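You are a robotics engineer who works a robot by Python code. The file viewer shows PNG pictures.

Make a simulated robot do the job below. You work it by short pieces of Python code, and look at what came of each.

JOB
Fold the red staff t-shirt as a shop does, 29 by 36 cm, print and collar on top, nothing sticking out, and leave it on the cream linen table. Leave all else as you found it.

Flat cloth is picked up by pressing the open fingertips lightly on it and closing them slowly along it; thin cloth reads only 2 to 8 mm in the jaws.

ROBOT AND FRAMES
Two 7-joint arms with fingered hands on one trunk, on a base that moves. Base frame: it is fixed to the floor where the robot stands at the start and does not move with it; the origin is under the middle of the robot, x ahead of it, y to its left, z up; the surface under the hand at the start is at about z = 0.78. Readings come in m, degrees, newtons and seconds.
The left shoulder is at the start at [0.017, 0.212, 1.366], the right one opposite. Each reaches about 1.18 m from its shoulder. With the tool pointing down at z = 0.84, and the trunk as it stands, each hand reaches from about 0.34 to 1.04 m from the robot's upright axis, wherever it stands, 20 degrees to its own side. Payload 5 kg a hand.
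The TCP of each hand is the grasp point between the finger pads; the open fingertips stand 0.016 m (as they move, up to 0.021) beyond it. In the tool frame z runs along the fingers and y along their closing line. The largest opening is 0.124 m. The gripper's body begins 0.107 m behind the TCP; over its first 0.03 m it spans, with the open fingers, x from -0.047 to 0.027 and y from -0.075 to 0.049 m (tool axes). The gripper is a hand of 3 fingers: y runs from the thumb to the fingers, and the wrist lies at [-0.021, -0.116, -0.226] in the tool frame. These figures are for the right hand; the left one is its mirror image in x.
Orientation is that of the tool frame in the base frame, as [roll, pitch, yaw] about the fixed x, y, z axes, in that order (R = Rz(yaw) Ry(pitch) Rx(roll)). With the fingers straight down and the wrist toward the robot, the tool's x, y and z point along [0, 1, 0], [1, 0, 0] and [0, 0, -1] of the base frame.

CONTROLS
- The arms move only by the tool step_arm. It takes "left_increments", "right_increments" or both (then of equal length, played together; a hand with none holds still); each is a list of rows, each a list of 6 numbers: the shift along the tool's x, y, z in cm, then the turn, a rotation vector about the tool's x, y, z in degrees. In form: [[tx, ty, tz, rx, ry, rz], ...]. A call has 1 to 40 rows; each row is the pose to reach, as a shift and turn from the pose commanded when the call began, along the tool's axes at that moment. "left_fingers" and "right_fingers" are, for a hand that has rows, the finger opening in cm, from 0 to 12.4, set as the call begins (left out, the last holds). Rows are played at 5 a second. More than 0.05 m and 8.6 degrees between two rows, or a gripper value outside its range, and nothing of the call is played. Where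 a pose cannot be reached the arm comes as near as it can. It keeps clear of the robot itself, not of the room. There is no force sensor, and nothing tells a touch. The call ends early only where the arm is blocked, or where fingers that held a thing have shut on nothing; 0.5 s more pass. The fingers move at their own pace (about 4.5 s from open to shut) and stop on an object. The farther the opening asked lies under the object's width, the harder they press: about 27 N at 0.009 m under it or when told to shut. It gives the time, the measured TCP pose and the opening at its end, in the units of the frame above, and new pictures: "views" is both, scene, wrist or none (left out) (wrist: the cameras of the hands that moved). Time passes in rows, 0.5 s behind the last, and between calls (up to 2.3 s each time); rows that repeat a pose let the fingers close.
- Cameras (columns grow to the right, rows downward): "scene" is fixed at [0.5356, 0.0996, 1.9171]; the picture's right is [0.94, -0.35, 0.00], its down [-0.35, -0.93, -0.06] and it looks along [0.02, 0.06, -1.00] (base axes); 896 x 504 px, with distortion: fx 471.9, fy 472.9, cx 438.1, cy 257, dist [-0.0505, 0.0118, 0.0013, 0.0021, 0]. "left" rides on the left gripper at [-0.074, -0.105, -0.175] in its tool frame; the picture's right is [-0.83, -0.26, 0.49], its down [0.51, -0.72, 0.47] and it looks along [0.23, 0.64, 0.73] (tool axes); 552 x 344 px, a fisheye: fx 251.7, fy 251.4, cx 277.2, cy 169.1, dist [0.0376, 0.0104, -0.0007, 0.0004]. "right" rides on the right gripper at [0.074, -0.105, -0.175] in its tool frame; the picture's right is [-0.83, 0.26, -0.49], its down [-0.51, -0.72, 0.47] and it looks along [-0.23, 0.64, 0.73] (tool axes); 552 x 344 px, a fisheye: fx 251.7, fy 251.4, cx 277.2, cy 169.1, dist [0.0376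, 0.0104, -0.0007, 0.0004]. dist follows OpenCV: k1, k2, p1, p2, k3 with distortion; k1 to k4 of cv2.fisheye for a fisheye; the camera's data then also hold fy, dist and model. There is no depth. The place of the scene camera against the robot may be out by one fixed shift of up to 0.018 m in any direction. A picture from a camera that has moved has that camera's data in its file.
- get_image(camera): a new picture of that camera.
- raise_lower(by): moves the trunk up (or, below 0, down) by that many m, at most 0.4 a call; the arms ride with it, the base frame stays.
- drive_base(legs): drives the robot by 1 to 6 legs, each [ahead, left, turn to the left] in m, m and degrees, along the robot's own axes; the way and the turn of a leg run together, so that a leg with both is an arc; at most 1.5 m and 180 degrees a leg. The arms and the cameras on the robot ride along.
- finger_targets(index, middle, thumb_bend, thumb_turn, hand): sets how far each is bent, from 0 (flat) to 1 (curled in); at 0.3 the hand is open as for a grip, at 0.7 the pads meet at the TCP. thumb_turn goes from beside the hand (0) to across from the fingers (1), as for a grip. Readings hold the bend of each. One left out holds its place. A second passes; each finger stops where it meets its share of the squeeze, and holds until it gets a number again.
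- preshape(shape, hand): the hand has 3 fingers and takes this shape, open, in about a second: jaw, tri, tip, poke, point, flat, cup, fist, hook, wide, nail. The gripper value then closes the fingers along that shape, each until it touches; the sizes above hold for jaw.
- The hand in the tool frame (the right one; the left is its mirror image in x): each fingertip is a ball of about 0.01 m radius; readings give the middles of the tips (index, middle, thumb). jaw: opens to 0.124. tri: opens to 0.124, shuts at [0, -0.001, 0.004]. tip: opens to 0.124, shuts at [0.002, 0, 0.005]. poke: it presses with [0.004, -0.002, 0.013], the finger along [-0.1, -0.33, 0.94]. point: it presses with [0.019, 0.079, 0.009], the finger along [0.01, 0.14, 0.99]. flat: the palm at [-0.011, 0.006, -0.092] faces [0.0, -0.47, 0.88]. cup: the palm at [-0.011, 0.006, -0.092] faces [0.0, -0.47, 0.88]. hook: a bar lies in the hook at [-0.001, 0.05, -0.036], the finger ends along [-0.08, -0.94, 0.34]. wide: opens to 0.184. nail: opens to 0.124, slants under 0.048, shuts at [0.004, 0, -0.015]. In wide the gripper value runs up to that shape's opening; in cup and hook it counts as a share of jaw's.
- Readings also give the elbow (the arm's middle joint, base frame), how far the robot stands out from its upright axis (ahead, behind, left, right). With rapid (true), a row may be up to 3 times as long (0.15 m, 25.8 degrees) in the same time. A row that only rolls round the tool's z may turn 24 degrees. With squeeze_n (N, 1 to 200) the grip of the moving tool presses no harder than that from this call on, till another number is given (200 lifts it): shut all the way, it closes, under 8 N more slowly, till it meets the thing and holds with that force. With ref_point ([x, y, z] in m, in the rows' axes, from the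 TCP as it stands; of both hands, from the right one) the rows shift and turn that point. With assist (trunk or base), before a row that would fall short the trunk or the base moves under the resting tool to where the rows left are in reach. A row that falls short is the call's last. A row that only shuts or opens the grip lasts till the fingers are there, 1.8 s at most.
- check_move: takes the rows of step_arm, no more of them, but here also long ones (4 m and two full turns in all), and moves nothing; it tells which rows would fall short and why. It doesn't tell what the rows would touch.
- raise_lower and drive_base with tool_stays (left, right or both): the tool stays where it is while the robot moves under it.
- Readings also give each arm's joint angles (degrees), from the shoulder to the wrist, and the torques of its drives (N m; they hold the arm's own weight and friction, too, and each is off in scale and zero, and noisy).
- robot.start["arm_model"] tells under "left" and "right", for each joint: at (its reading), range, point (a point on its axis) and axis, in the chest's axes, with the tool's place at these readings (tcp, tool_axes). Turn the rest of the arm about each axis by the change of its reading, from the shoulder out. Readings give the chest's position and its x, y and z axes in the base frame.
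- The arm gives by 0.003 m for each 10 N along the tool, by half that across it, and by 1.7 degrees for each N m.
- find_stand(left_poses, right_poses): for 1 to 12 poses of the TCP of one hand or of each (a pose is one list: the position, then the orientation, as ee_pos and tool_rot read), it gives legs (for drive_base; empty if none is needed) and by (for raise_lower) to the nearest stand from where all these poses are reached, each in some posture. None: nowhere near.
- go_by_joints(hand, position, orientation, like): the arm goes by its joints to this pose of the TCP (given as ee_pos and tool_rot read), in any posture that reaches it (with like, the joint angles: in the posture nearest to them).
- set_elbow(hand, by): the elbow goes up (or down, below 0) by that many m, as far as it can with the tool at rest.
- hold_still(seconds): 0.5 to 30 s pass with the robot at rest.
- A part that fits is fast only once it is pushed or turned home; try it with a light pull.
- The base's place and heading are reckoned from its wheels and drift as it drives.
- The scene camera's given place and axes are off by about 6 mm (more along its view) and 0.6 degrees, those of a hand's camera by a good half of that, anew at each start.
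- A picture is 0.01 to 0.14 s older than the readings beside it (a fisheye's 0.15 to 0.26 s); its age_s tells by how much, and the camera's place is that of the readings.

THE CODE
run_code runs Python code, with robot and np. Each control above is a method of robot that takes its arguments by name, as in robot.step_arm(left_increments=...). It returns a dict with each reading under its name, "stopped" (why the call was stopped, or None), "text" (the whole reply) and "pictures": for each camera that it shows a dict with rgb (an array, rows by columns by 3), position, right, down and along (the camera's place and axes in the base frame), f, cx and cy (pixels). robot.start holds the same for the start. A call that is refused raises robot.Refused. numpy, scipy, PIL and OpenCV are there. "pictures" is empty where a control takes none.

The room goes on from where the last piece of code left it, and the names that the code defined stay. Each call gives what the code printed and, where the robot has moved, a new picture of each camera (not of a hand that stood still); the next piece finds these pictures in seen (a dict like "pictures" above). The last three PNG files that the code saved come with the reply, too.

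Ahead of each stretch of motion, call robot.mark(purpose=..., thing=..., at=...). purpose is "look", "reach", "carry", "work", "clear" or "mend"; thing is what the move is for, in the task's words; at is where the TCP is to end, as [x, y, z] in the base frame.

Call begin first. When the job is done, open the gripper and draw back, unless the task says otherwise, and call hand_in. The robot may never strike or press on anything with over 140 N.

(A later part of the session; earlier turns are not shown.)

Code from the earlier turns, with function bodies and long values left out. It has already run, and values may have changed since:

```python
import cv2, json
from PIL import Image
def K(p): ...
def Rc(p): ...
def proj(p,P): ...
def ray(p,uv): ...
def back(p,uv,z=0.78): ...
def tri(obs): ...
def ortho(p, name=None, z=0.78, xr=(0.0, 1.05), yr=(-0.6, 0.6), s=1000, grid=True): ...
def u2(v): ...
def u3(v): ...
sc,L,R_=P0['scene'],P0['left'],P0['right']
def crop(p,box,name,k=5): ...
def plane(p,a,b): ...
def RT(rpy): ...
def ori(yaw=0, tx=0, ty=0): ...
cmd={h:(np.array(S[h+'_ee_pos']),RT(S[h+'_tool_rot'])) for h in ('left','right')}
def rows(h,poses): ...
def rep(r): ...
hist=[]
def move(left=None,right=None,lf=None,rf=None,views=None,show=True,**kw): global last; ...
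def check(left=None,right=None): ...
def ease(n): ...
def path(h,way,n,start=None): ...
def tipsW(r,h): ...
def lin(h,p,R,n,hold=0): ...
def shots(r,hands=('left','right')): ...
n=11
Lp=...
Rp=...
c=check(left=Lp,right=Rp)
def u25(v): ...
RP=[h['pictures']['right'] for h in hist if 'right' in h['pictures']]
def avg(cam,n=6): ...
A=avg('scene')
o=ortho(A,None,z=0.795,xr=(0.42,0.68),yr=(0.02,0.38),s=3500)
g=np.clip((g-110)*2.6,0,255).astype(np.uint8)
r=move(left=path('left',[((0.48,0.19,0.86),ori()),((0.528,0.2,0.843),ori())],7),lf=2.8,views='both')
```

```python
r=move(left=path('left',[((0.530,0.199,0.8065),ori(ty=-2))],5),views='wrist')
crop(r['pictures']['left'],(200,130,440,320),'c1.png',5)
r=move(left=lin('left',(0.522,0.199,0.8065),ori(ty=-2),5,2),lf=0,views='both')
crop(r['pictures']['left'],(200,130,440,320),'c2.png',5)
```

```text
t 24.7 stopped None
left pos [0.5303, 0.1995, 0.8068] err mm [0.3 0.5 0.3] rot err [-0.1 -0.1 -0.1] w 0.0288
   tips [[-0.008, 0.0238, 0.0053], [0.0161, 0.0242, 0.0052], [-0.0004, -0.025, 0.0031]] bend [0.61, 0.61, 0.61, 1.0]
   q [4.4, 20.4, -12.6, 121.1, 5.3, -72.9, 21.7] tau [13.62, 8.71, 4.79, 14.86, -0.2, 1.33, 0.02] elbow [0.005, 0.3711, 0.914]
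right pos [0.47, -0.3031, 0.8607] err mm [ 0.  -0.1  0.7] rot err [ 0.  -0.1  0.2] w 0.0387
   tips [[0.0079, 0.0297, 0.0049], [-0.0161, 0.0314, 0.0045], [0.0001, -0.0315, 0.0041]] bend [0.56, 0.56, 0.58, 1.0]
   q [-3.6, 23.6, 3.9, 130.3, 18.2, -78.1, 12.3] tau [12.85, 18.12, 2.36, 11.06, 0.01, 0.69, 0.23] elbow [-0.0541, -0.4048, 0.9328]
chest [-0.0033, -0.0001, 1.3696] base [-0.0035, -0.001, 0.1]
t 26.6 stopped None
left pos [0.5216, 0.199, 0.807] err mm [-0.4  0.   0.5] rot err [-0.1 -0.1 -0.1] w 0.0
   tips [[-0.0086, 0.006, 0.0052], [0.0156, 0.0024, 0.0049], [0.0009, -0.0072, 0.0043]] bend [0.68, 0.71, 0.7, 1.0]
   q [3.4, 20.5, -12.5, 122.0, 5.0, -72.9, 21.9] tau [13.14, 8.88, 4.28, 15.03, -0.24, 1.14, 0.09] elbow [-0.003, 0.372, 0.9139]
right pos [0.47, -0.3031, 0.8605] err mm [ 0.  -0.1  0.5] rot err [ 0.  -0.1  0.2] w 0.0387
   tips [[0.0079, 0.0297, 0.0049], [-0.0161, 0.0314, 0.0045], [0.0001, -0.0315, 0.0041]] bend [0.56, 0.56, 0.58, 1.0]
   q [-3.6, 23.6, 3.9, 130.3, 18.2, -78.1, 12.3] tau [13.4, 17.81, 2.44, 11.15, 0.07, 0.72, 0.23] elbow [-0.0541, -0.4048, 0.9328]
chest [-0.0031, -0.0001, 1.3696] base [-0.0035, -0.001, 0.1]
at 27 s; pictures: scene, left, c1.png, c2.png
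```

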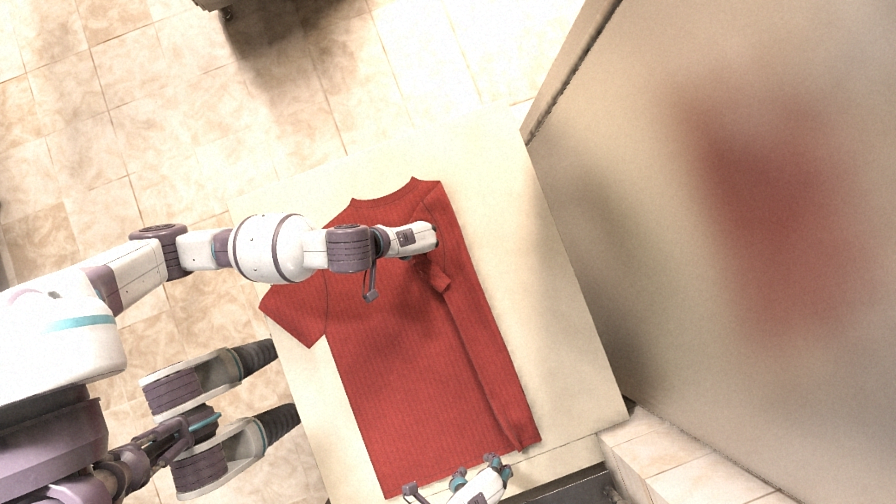

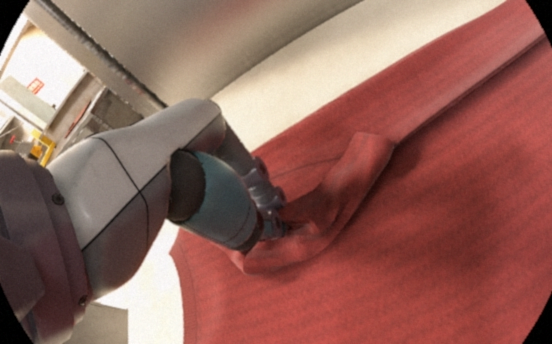

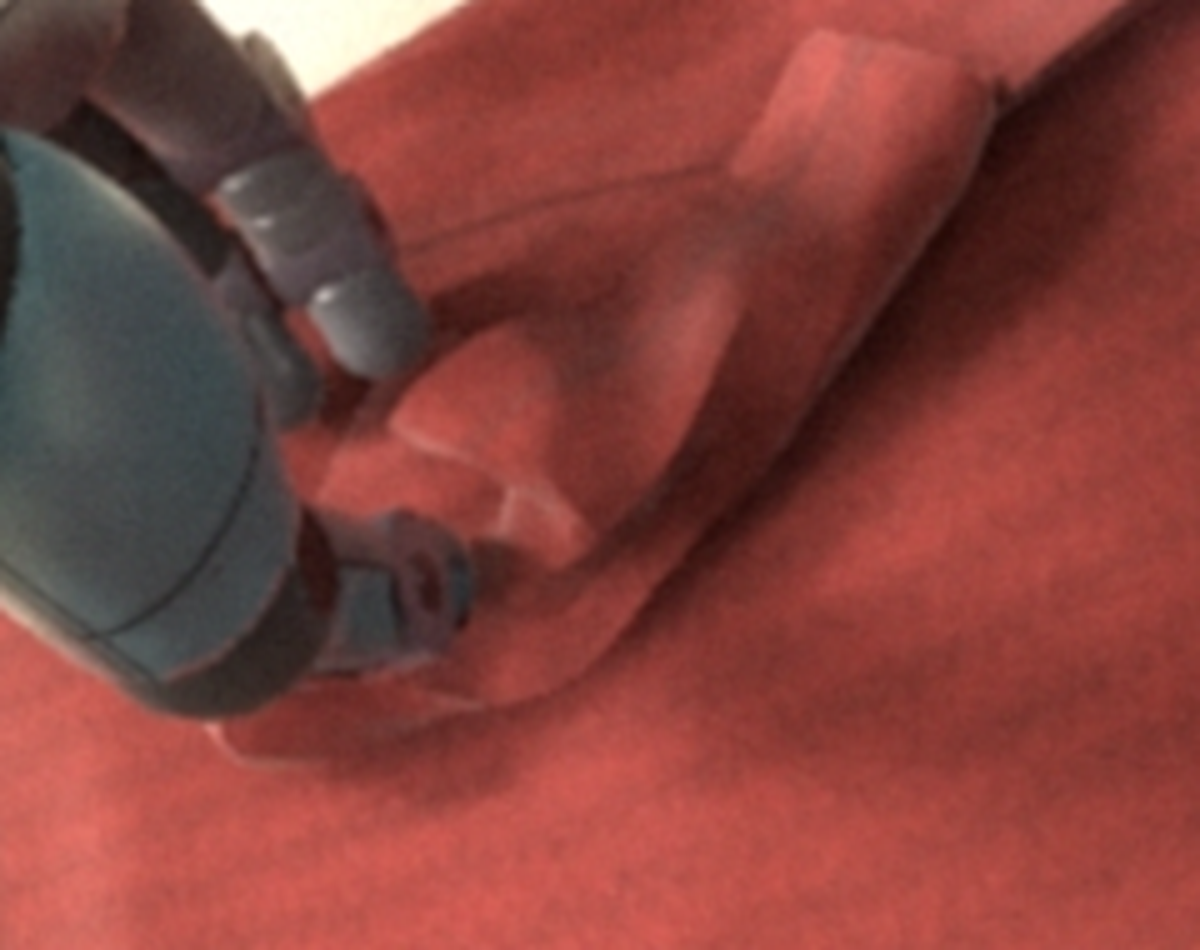

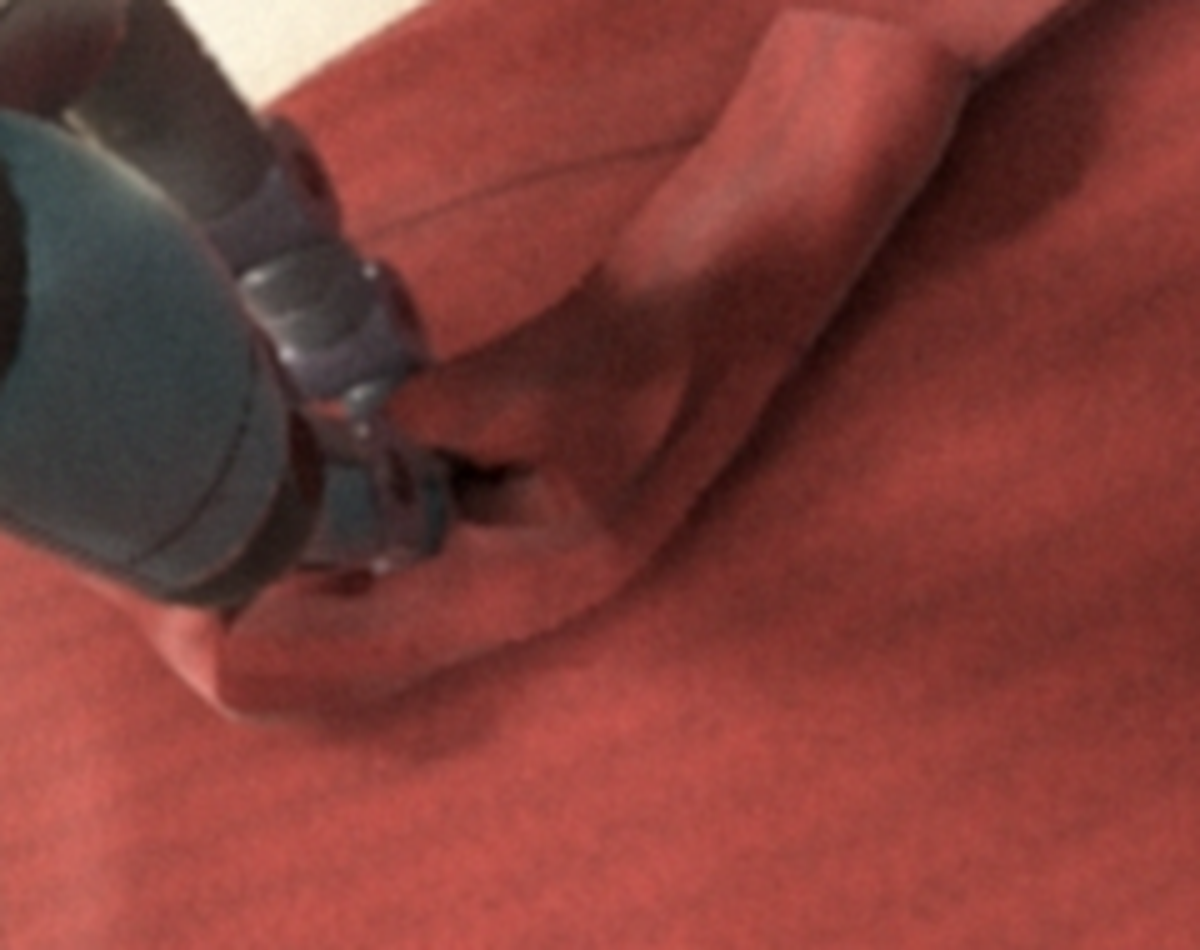

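```python
r=move(left=path('left',[((0.505,0.2,0.828),ori(ty=-8)),((0.475,0.202,0.836),ori(ty=-16)),((0.452,0.203,0.828),ori(ty=-24))],8),views='both')
shots(r,('left',))
```

```text
t 29.1 stopped None
left pos [0.4515, 0.2026, 0.8282] err mm [-0.5 -0.4  0.2] rot err [ 0.1 -0.2 -0.1] w 0.0
   tips [[-0.0102, 0.0055, 0.005], [0.0159, 0.0047, 0.0054], [0.0012, -0.0072, 0.0026]] bend [0.7, 0.71, 0.7, 1.0]
   q [-18.0, 18.0, -8.4, 131.1, -12.2, -42.3, 27.0] tau [0.59, 7.25, 2.56, 16.81, -0.22, 1.48, 0.04] elbow [-0.1681, 0.354, 0.947]
right pos [0.47, -0.3032, 0.8607] err mm [ 0.  -0.2  0.7] rot err [ 0.  -0.1  0.2] w 0.0387
   tips [[0.0079, 0.0297, 0.0049], [-0.0161, 0.0314, 0.0045], [0.0001, -0.0315, 0.0041]] bend [0.56, 0.56, 0.58, 1.0]
   q [-3.6, 23.6, 3.9, 130.3, 18.2, -78.1, 12.3] tau [12.87, 17.85, 2.16, 11.25, -0.07, 0.73, 0.25] elbow [-0.0541, -0.4048, 0.9328]
chest [-0.0032, -0.0001, 1.3696] base [-0.0035, -0.001, 0.1]
at 29 s; pictures: scene, left, o_scene.png, left.png
```

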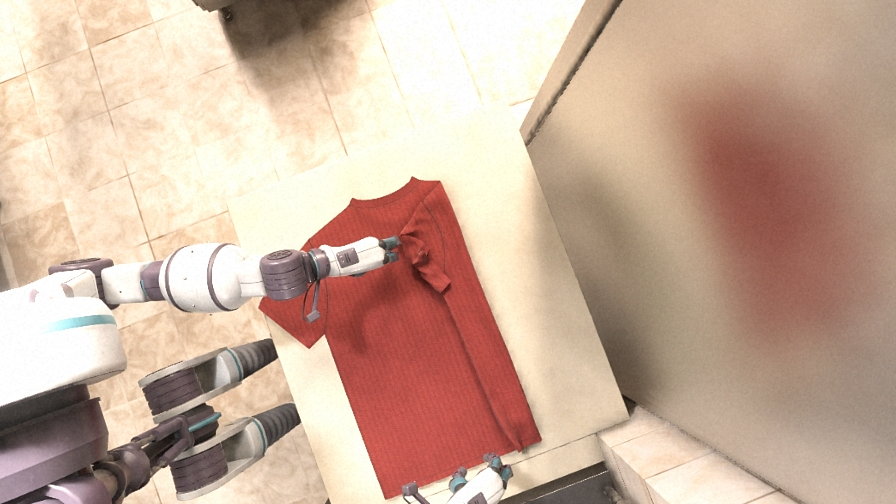

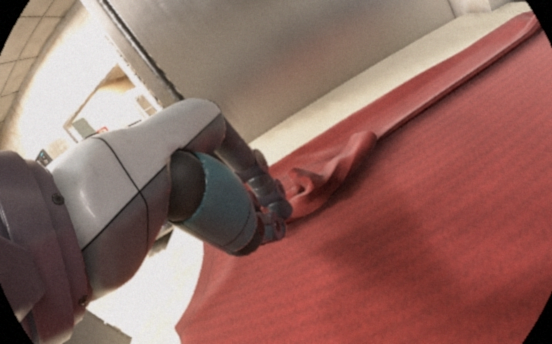

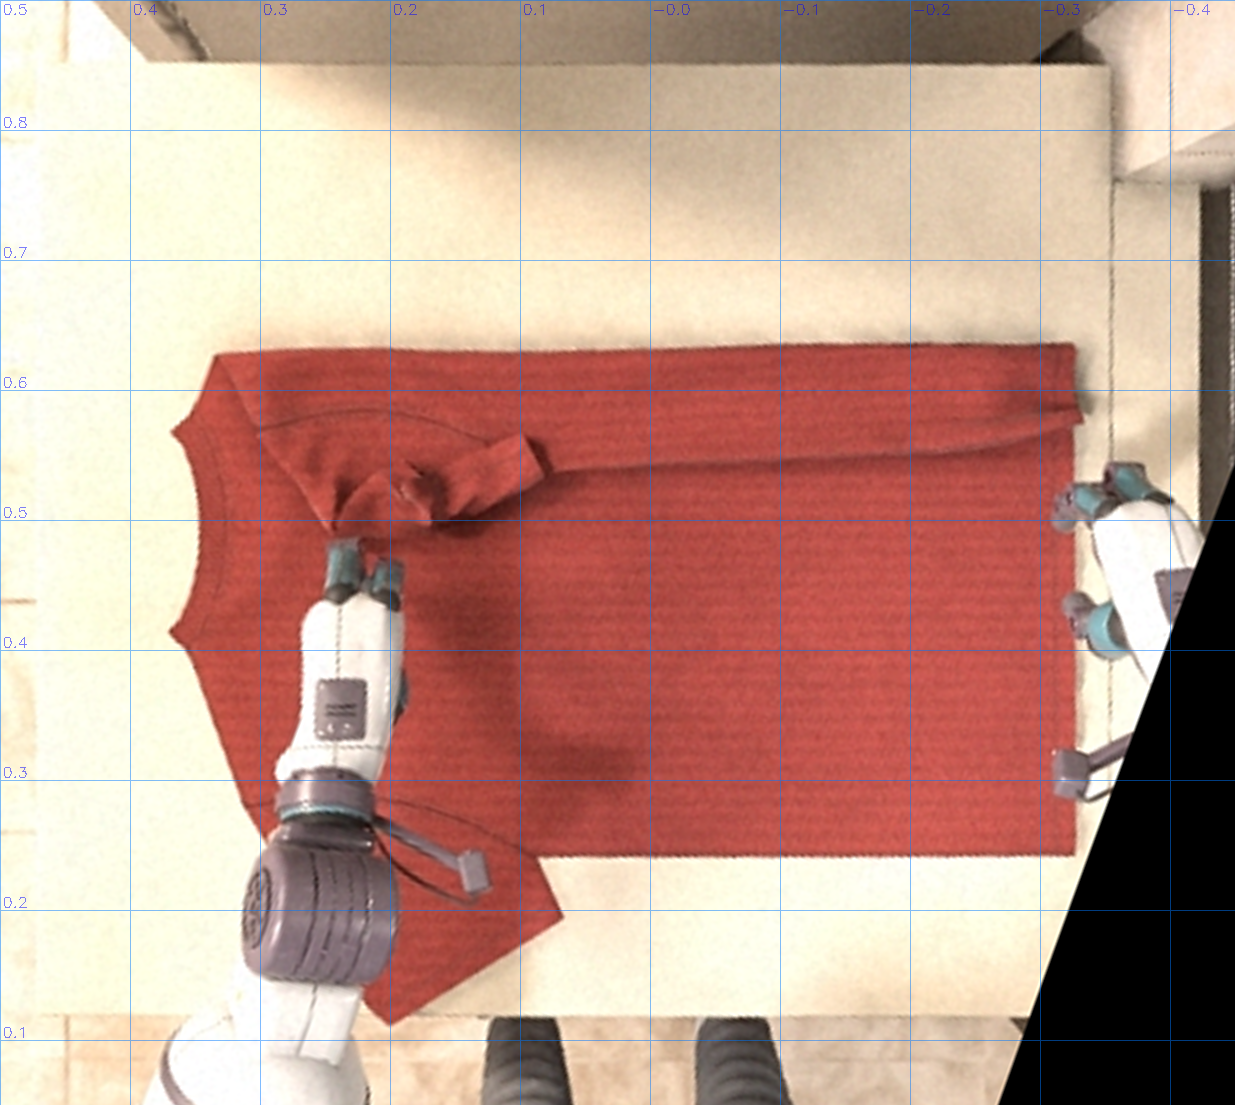

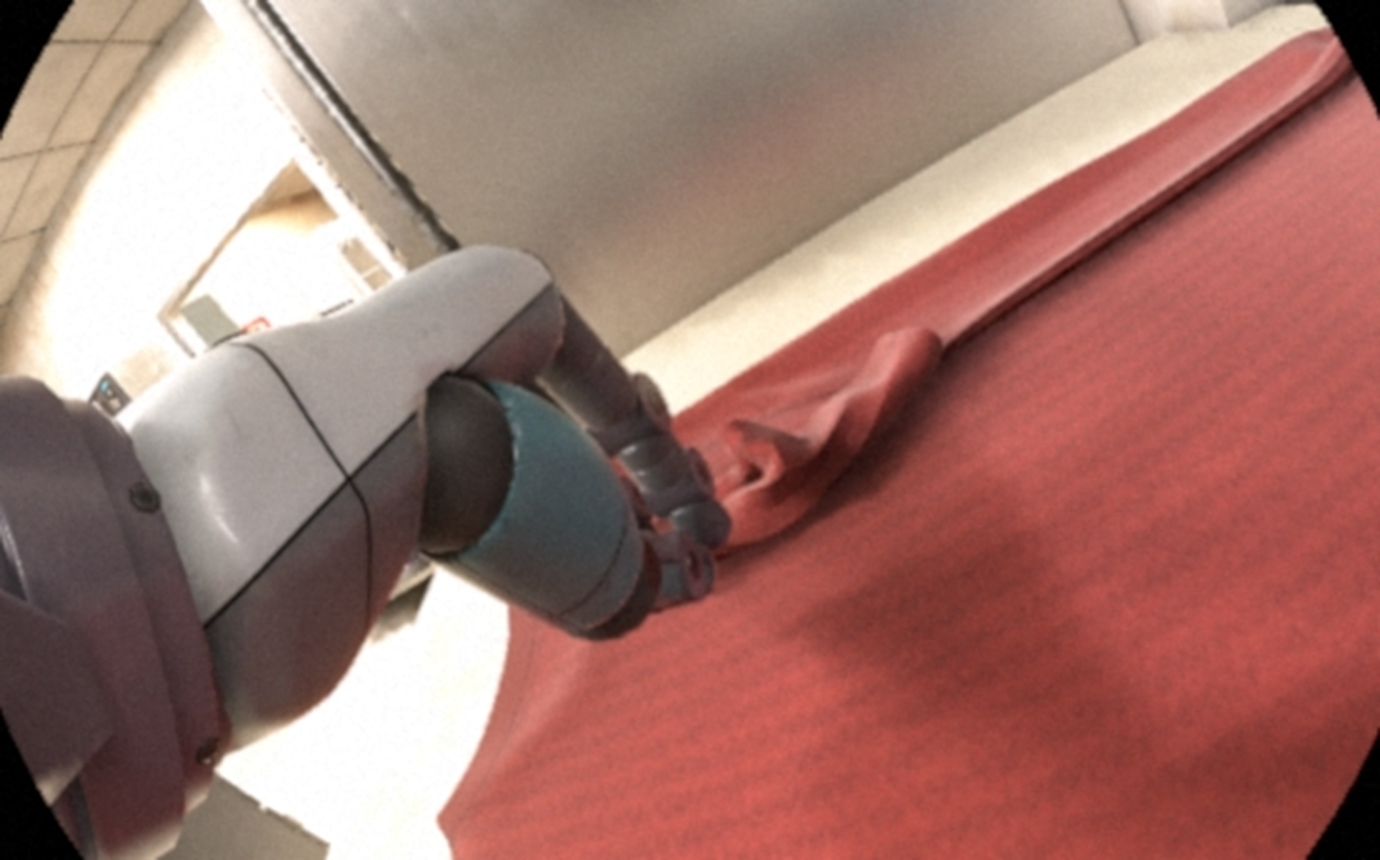

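```python
r=move(left=path('left',[((0.49,0.195,0.838),ori(ty=-12)),((0.532,0.187,0.828),ori(ty=0)),((0.535,0.186,0.802),ori())],10),views='wrist')
crop(r['pictures']['left'],(200,130,440,320),'c1.png',5)
```

```text
t 31.4 stopped None
left pos [0.5345, 0.1859, 0.8029] err mm [-0.5 -0.1  0.9] rot err [0.1 0.1 0. ] w 0.0
   tips [[-0.0102, 0.0023, 0.0044], [0.0153, 0.0013, 0.0052], [0.0017, -0.0052, 0.0019]] bend [0.7, 0.71, 0.7, 1.0]
   q [6.5, 18.8, -13.8, 119.7, 4.7, -75.8, 21.5] tau [12.35, 6.78, 3.99, 14.7, -0.18, 1.04, 0.15] elbow [0.0209, 0.3579, 0.909]
right pos [0.47, -0.3031, 0.8608] err mm [ 0.  -0.1  0.8] rot err [ 0.  -0.1  0.2] w 0.0387
   tips [[0.0079, 0.0297, 0.0049], [-0.0161, 0.0314, 0.0045], [0.0001, -0.0315, 0.0041]] bend [0.56, 0.56, 0.58, 1.0]
   q [-3.6, 23.6, 3.9, 130.4, 18.2, -78.2, 12.3] tau [12.49, 18.29, 2.27, 10.94, 0.09, 0.75, 0.19] elbow [-0.0541, -0.4048, 0.9328]
chest [-0.0029, -0.0001, 1.3693] base [-0.0035, -0.001, 0.1]
at 31 s; pictures: scene, left, c1.png
```

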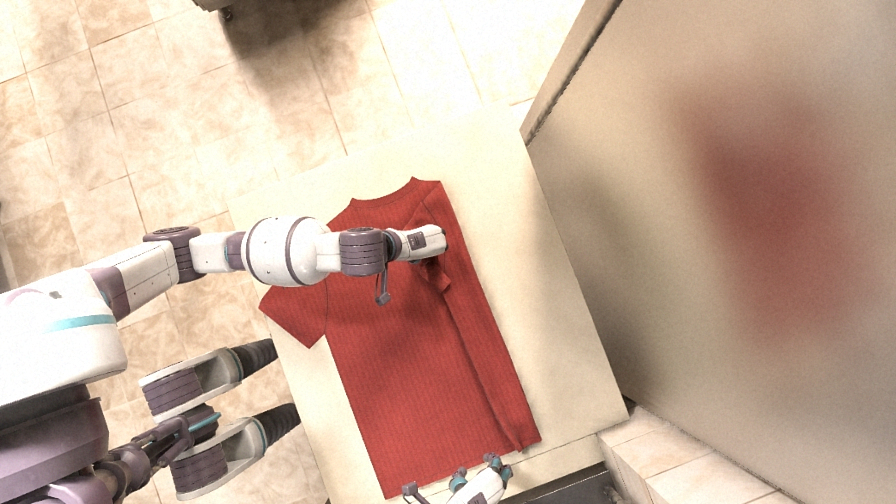

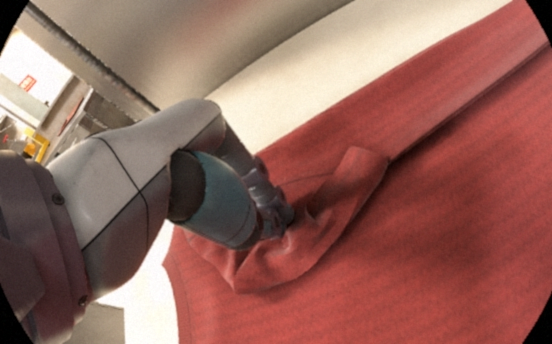

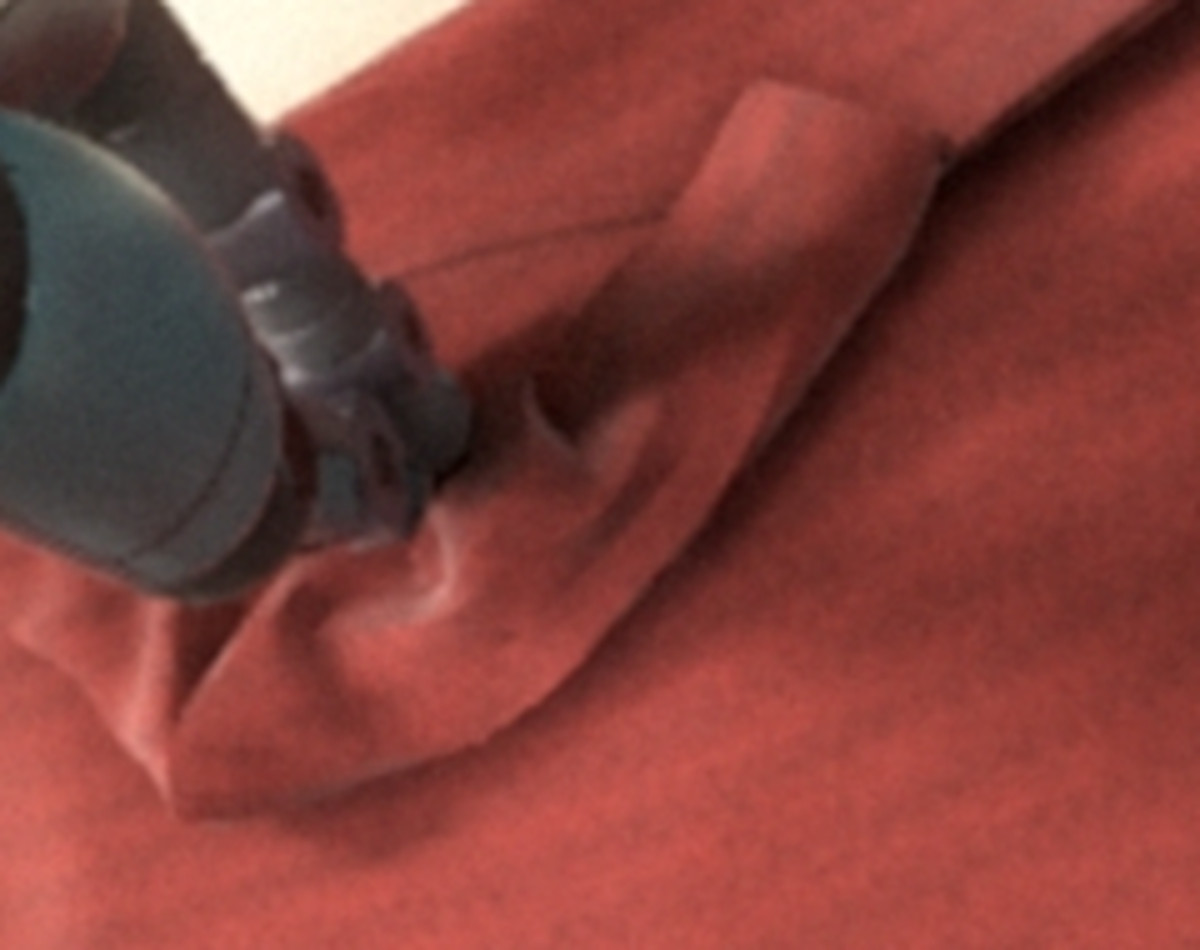

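```python
r=move(left=lin('left',(0.495,0.187,0.8018),ori(),5),views='both')
shots(r,())
crop(r['pictures']['left'],(200,110,440,320),'c1.png',5)
```

```text
t 32.8 stopped None
left pos [0.4943, 0.1879, 0.8025] err mm [-0.7  0.9  0.7] rot err [ 0.1  0.  -0. ] w 0.0
   tips [[-0.0099, 0.0032, 0.0053], [0.0153, 0.0013, 0.0052], [0.0017, -0.0052, 0.0019]] bend [0.7, 0.71, 0.7, 1.0]
   q [1.4, 19.7, -13.2, 124.2, 3.7, -75.2, 22.3] tau [10.07, 8.31, 3.72, 14.18, -0.05, 0.69, 0.12] elbow [-0.019, 0.3649, 0.913]
right pos [0.4696, -0.3031, 0.8605] err mm [-0.4 -0.1  0.5] rot err [ 0.  -0.1  0.2] w 0.0387
   tips [[0.0079, 0.0297, 0.0049], [-0.0161, 0.0314, 0.0045], [0.0001, -0.0315, 0.0041]] bend [0.56, 0.56, 0.58, 1.0]
   q [-3.6, 23.6, 4.0, 130.4, 18.2, -78.1, 12.3] tau [13.04, 18.52, 2.44, 11.31, -0.04, 0.67, 0.28] elbow [-0.0541, -0.4048, 0.9328]
chest [-0.0031, -0.0002, 1.3692] base [-0.0035, -0.001, 0.1]
at 33 s; pictures: scene, left, o_scene.png, c1.png
```

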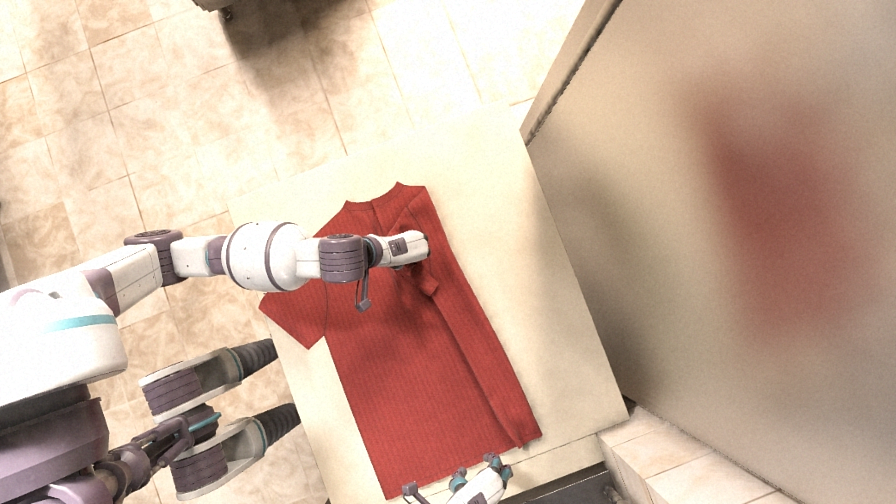

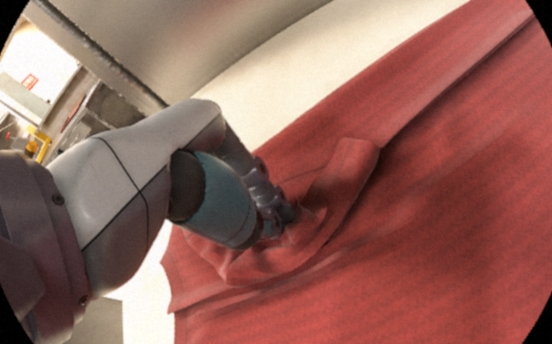

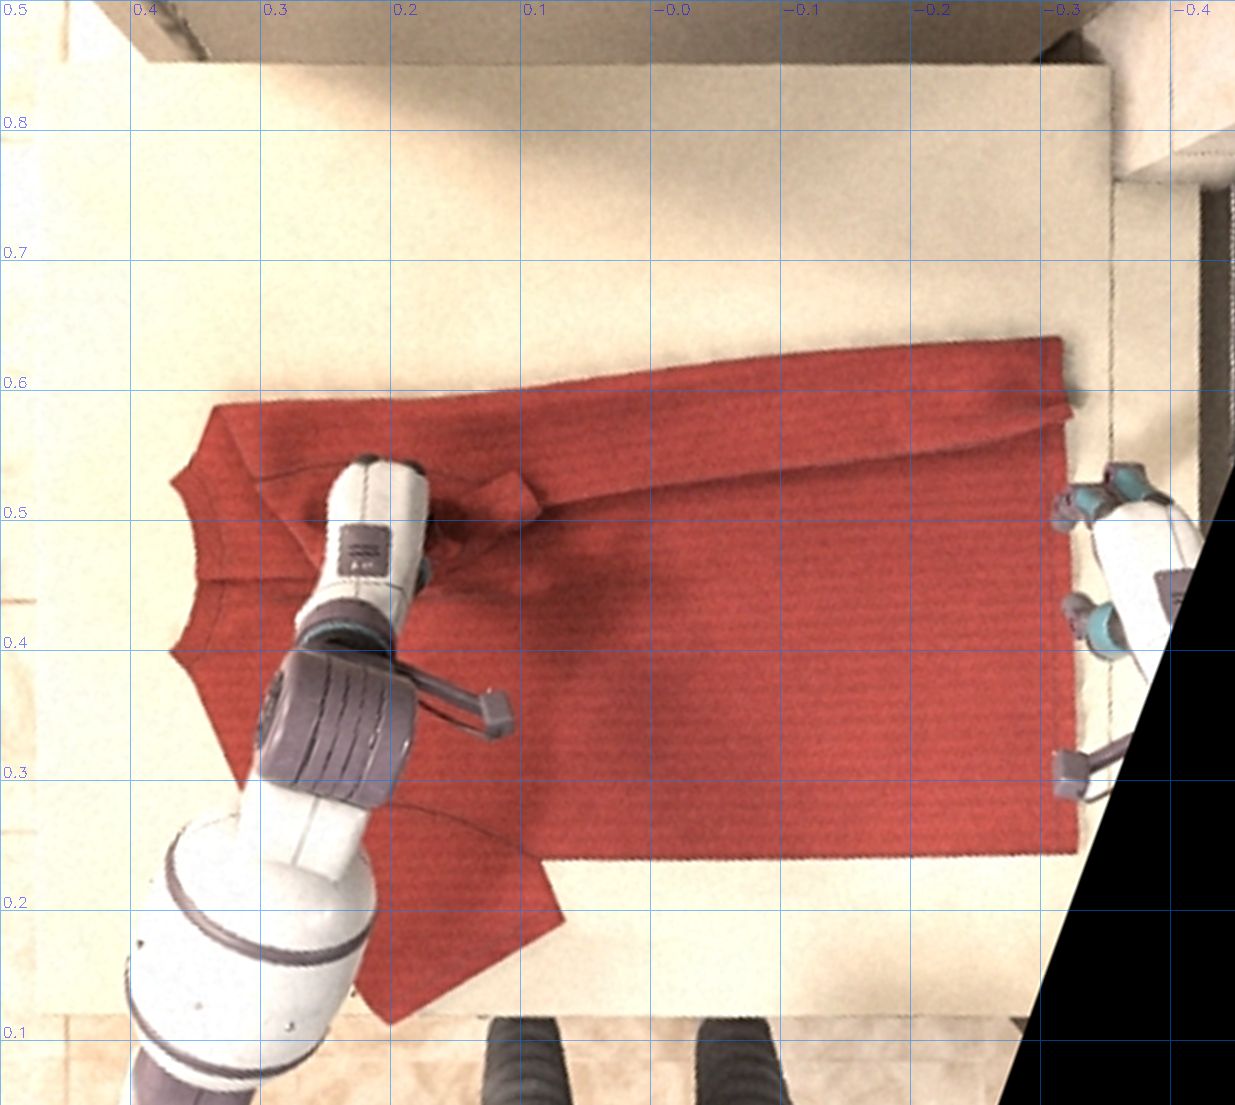

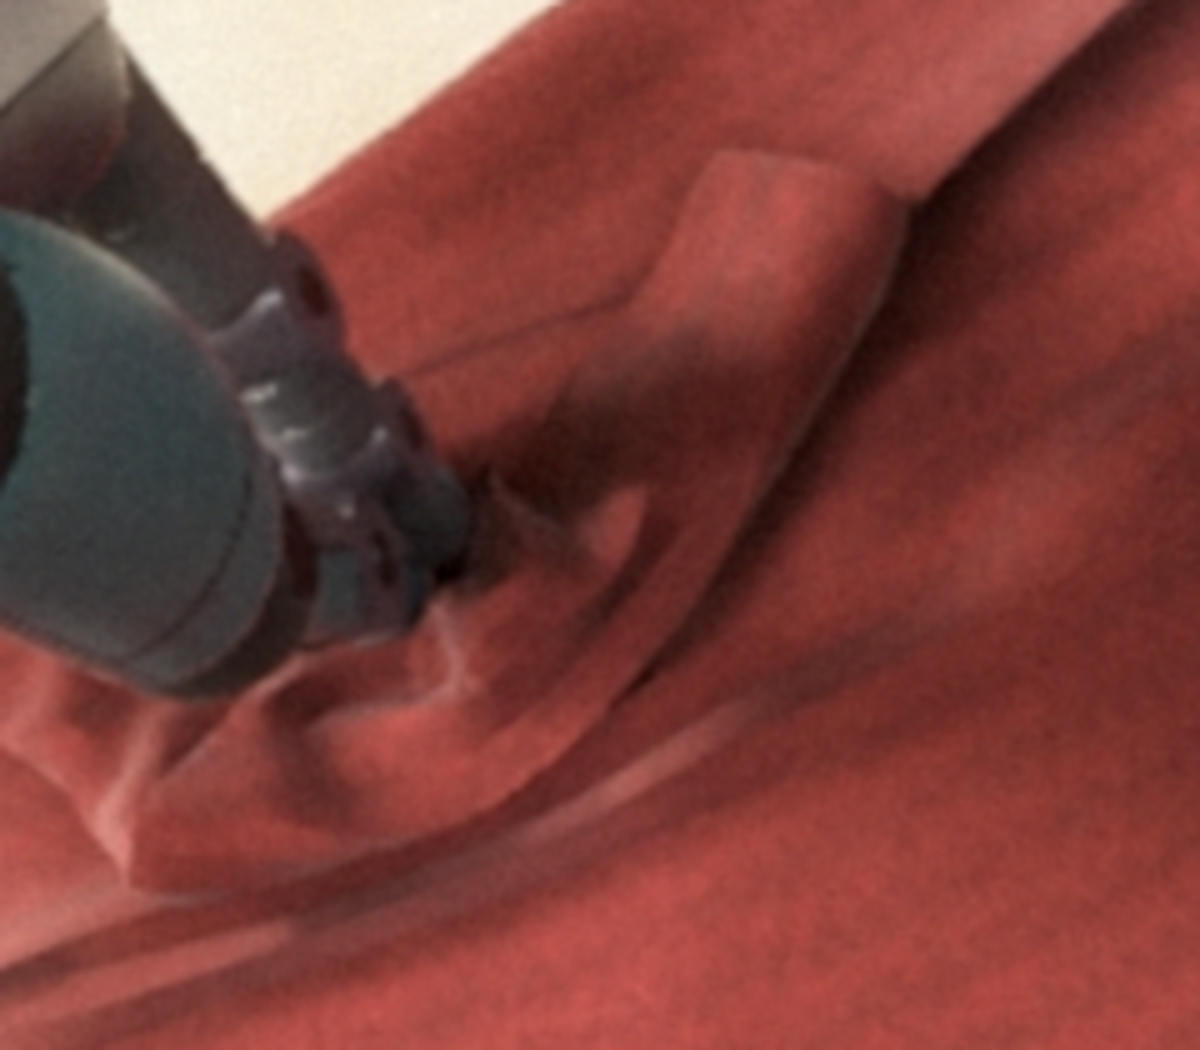

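```python
robot.mark(purpose="mend",thing="red staff t-shirt: slide the far shoulder back and pull the pleat out",at=[0.539,0.186,0.802])
r=move(left=lin('left',(0.539,0.186,0.8018),ori(),6),views='both')
shots(r,('left',))
```

```text
t 34.7 stopped None
left pos [0.5385, 0.1857, 0.8022] err mm [-0.5 -0.3  0.4] rot err [0.1 0.2 0. ] w 0.0
   tips [[-0.0102, 0.0015, 0.0051], [0.0153, 0.0013, 0.0052], [0.0017, -0.0052, 0.0019]] bend [0.7, 0.71, 0.7, 1.0]
   q [6.9, 18.6, -13.8, 119.2, 4.8, -75.8, 21.3] tau [13.65, 8.45, 4.97, 14.68, -0.28, 1.22, 0.05] elbow [0.0238, 0.356, 0.9082]
right pos [0.47, -0.303, 0.8606] err mm [0.  0.  0.6] rot err [ 0.  -0.1  0.2] w 0.0387
   tips [[0.0079, 0.0297, 0.0049], [-0.0161, 0.0314, 0.0045], [0.0001, -0.0315, 0.0041]] bend [0.56, 0.56, 0.58, 1.0]
   q [-3.6, 23.6, 3.9, 130.4, 18.2, -78.1, 12.3] tau [12.45, 18.02, 2.3, 10.94, 0.14, 0.74, 0.26] elbow [-0.0541, -0.4048, 0.9328]
chest [-0.0028, -0.0002, 1.3692] base [-0.0035, -0.001, 0.1]
at 35 s; pictures: scene, left, o_scene.png, left.png
```

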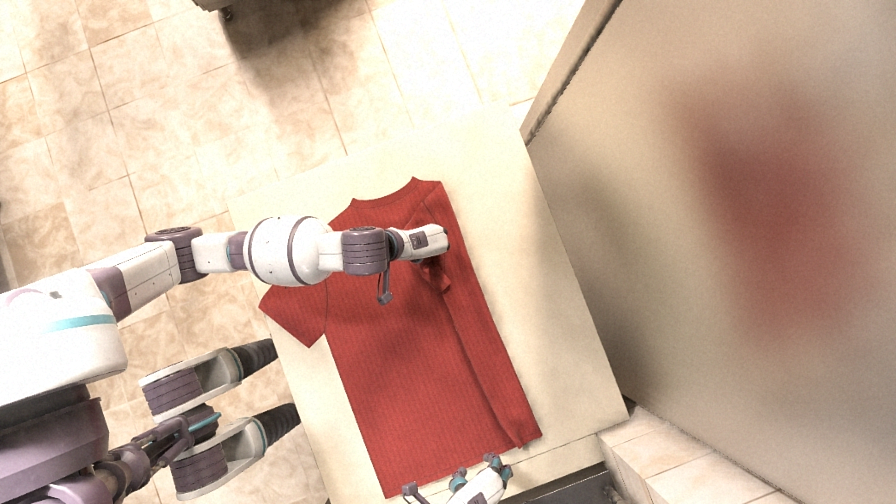

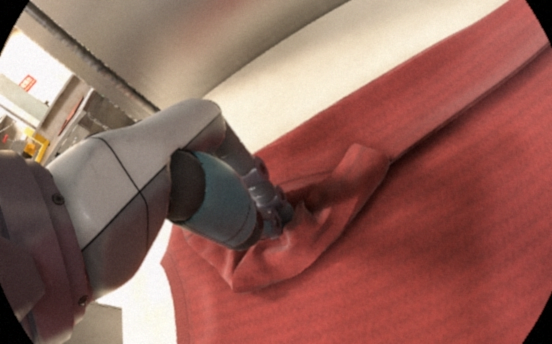

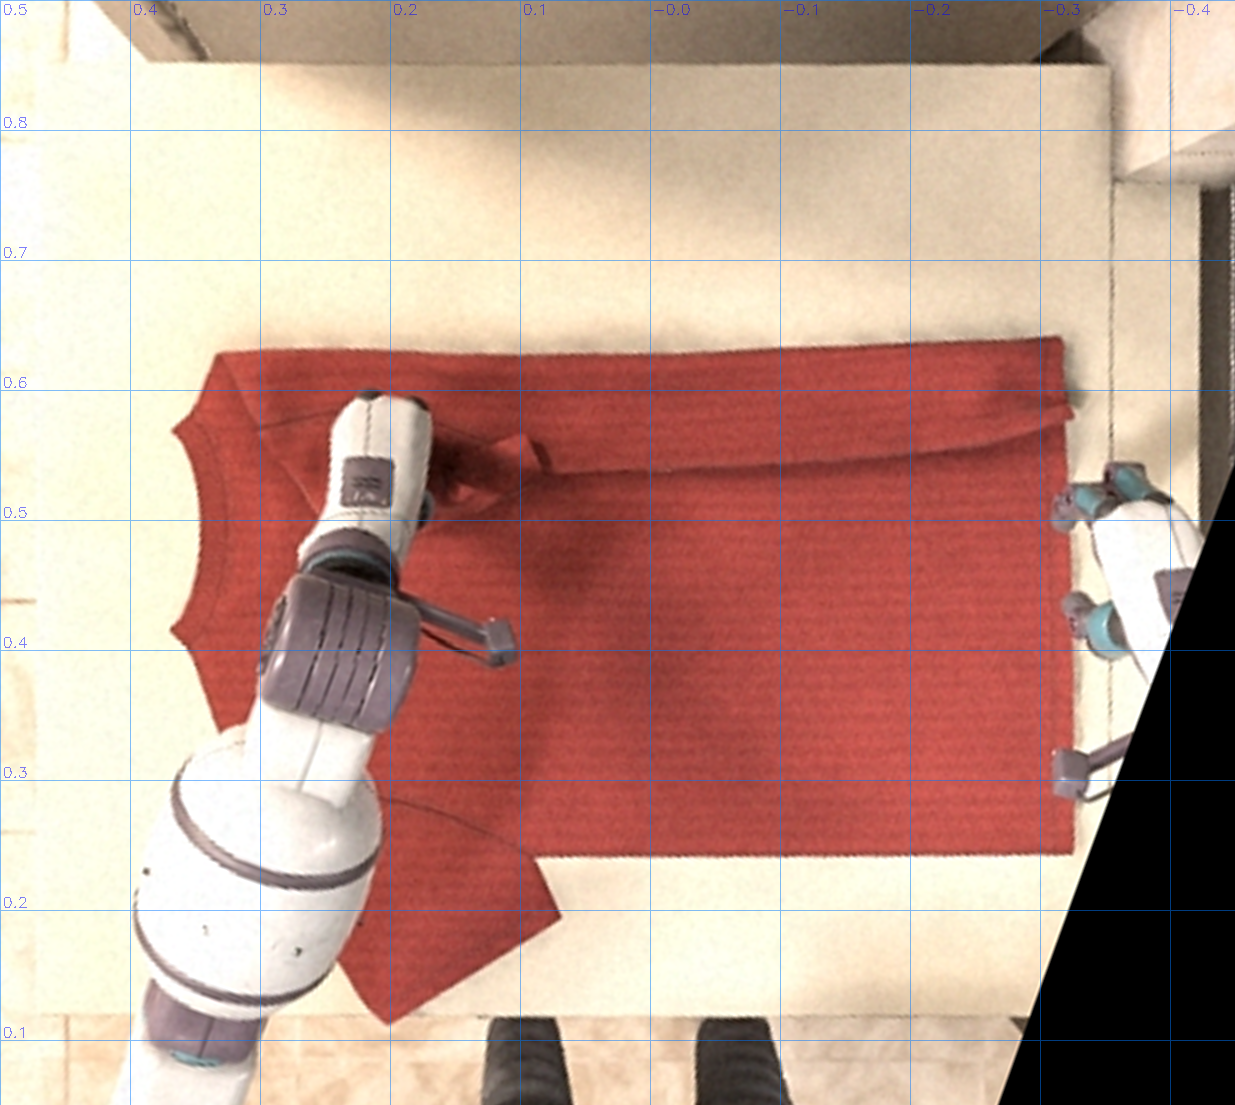

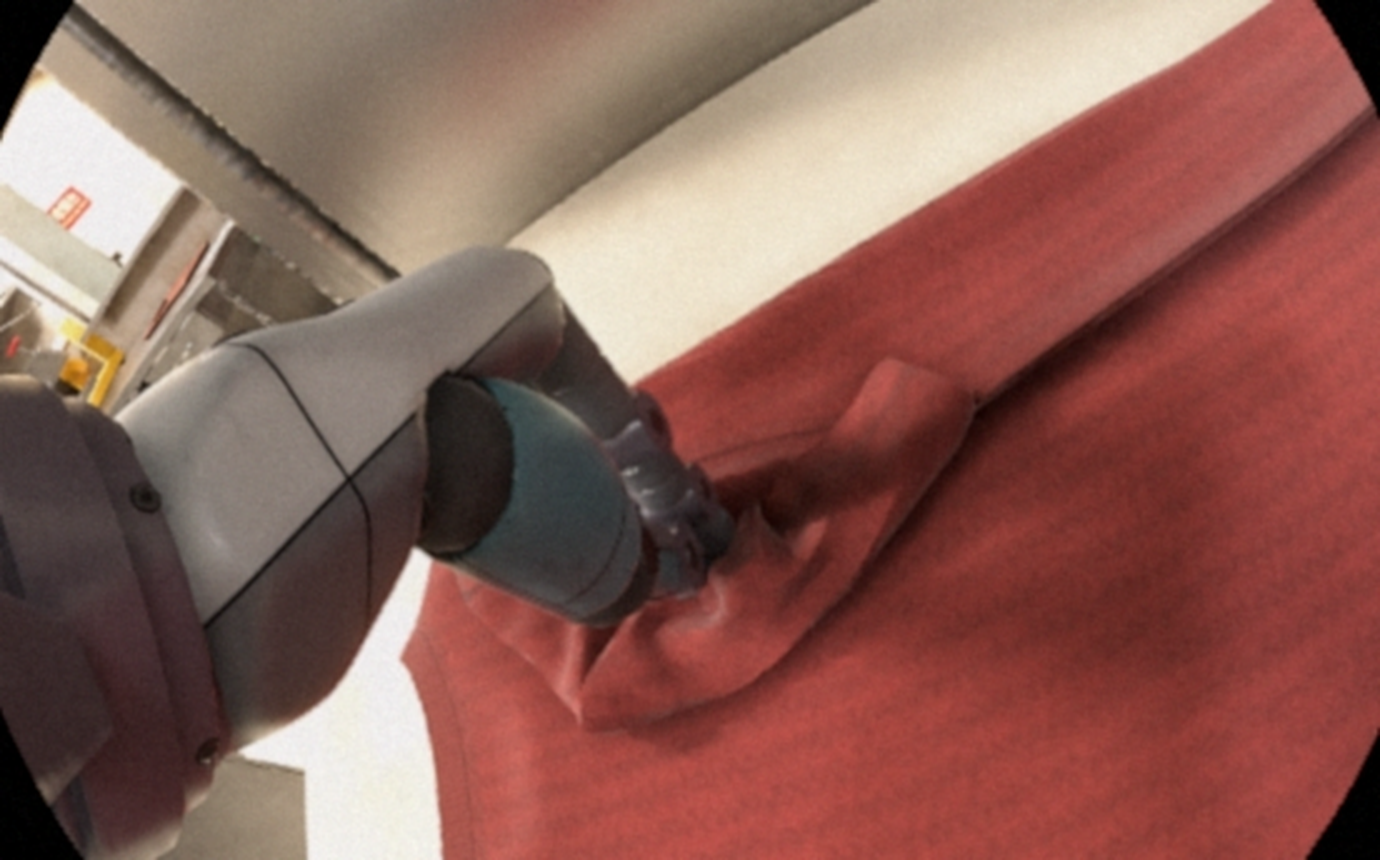

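```python
def orthoY(p,name,y=-0.48,xr=(-0.2,1.0),zr=(0.4,1.3),s=800):
    H=int((zr[1]-zr[0])*s); W=int((xr[1]-xr[0])*s)
    Z,X=np.meshgrid(zr[1]-np.arange(H)/s,xr[1]-np.arange(W)/s,indexing='ij')
    P=np.stack([X.ravel(),np.full(X.size,y),Z.ravel()],1)
    uv=proj(p,P).reshape(H,W,2).astype(np.float32)
    o=cv2.remap(p['rgb'],uv[...,0],uv[...,1],cv2.INTER_CUBIC)
    for x in np.arange(xr[0],xr[1],0.1): c=int((xr[1]-x)*s); cv2.putText(o,'|%.1f'%x,(c,14),0,0.5,(0,255,255),1)
    for z in np.arange(zr[0],zr[1],0.1): c=int((zr[1]-z)*s); cv2.putText(o,'_%.1f'%z,(0,c),0,0.5,(0,255,255),1)
    Image.fromarray(o).save(name)
orthoY(RP[-1],'c1.png')
off=np.array([0.24,-0.04,0])
def sh(W): return [(np.array(p)+off,R) for p,R in W]
for T in (35,50):
  check(left=sh([((0.166,0.197,0.86),ori()),((0.166,0.197,0.80),ori()),((0.34,0.197,0.925),ori(ty=T/2)),((0.49,0.197,0.82),ori(ty=T)),((0.55,0.197,0.82),ori(ty=10))]),
      right=sh([((0.279,-0.3,0.86),ori()),((0.279,-0.3,0.80),ori()),((0.35,-0.3,0.84),ori(ty=T/2)),((0.414,-0.3,0.815),ori(ty=T)),((0.47,-0.3,0.815),ori(ty=10))]))
```

```text
every row is in reach
left fingertips at the last pose, as now bent (base frame): [[0.791, 0.147, 0.815], [0.791, 0.172, 0.815], [0.784, 0.159, 0.818]]
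right fingertips at the last pose, as now bent (base frame): [[0.739, -0.332, 0.805], [0.74, -0.356, 0.805], [0.679, -0.34, 0.817]]
every row is in reach
left fingertips at the last pose, as now bent (base frame): [[0.791, 0.147, 0.815], [0.791, 0.172, 0.815], [0.784, 0.159, 0.818]]
right fingertips at the last pose, as now bent (base frame): [[0.739, -0.332, 0.805], [0.74, -0.356, 0.805], [0.679, -0.34, 0.817]]
at 35 s; pictures: scene, c1.png
```

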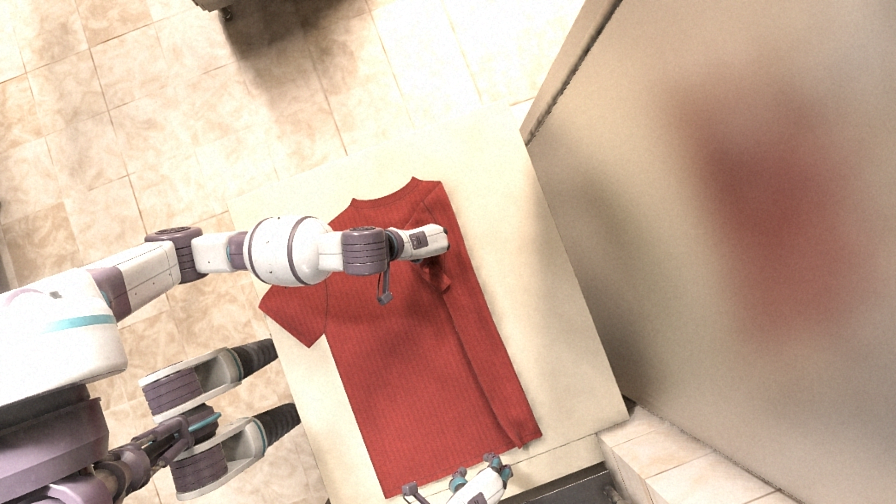

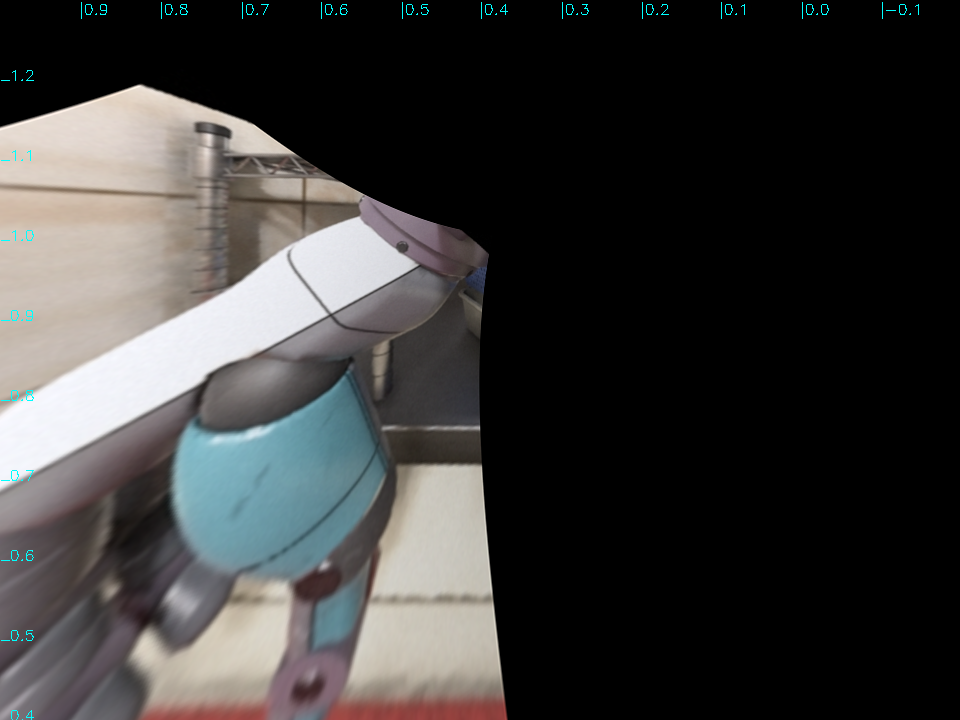

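```python
robot.mark(purpose="reach",thing="red staff t-shirt: near sleeve and near hem corner",at=[0.166,0.197,0.80])
r=move(left=path('left',[((0.537,0.186,0.83),ori()),((0.50,0.172,0.862),ori()),((0.425,0.14,0.865),ori())],9),show=False)
def sync(r):
    for h in ('left','right'): cmd[h]=(np.array(r[h+'_ee_pos'],float),RT(r[h+'_tool_rot']))
r=robot.drive_base(legs=[[-0.24,0.06,0]]); last=r; sync(r); rep(r); print(r['text'][:400])
shots(r,())
```

```text
t 39.1 stopped None
left pos [0.1791, 0.2023, 0.8654] err mm [0. 0. 0.] rot err [0. 0. 0.] w 0.0
   tips [[-0.0107, 0.006, 0.0048], [0.0153, 0.0047, 0.0055], [0.0022, -0.0068, 0.0018]] bend [0.7, 0.71, 0.71, 1.0]
   q [-2.3, 18.0, -17.9, 137.0, -2.5, -85.3, 25.2] tau [7.12, 4.96, 2.96, 15.53, -0.43, 1.21, 0.04] elbow [-0.295, 0.41, 0.9111]
right pos [0.2252, -0.2406, 0.8611] err mm [0. 0. 0.] rot err [0. 0. 0.] w 0.0387
   tips [[0.0079, 0.0297, 0.0049], [-0.0161, 0.0314, 0.0045], [0.0001, -0.0315, 0.0041]] bend [0.56, 0.56, 0.58, 1.0]
   q [-3.7, 23.6, 3.9, 130.3, 18.2, -78.1, 12.3] tau [13.0, 18.51, 2.64, 11.09, -0.09, 0.78, 0.25] elbow [-0.2982, -0.344, 0.9329]
chest [-0.249, 0.0613, 1.3699] base [-0.2438, 0.06, -0.3]
clock: 39.1
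left_ee_pos: [0.1791, 0.2023, 0.8654]
left_tool_rot: [180.0, -0.1, 90.2]
left_gripper_width: 0.0
left_shape: jaw
left_bend: [0.7, 0.71, 0.71, 1.0]
left_fingertips: [[-0.0107, 0.006, 0.0048], [0.0153, 0.0047, 0.0055], [0.0022, -0.0068, 0.0018]]
left_joint angles: [-2.3, 18.0, -17.9, 137.0, -2.5, -85.3, 25.2]
left_joint torques: [7.12, 4.96, 2.96, 15.53, -0.43, 1.21, 0.04]
left_elbow: [-
at 39 s; pictures: scene, right, left, o_scene.png
```

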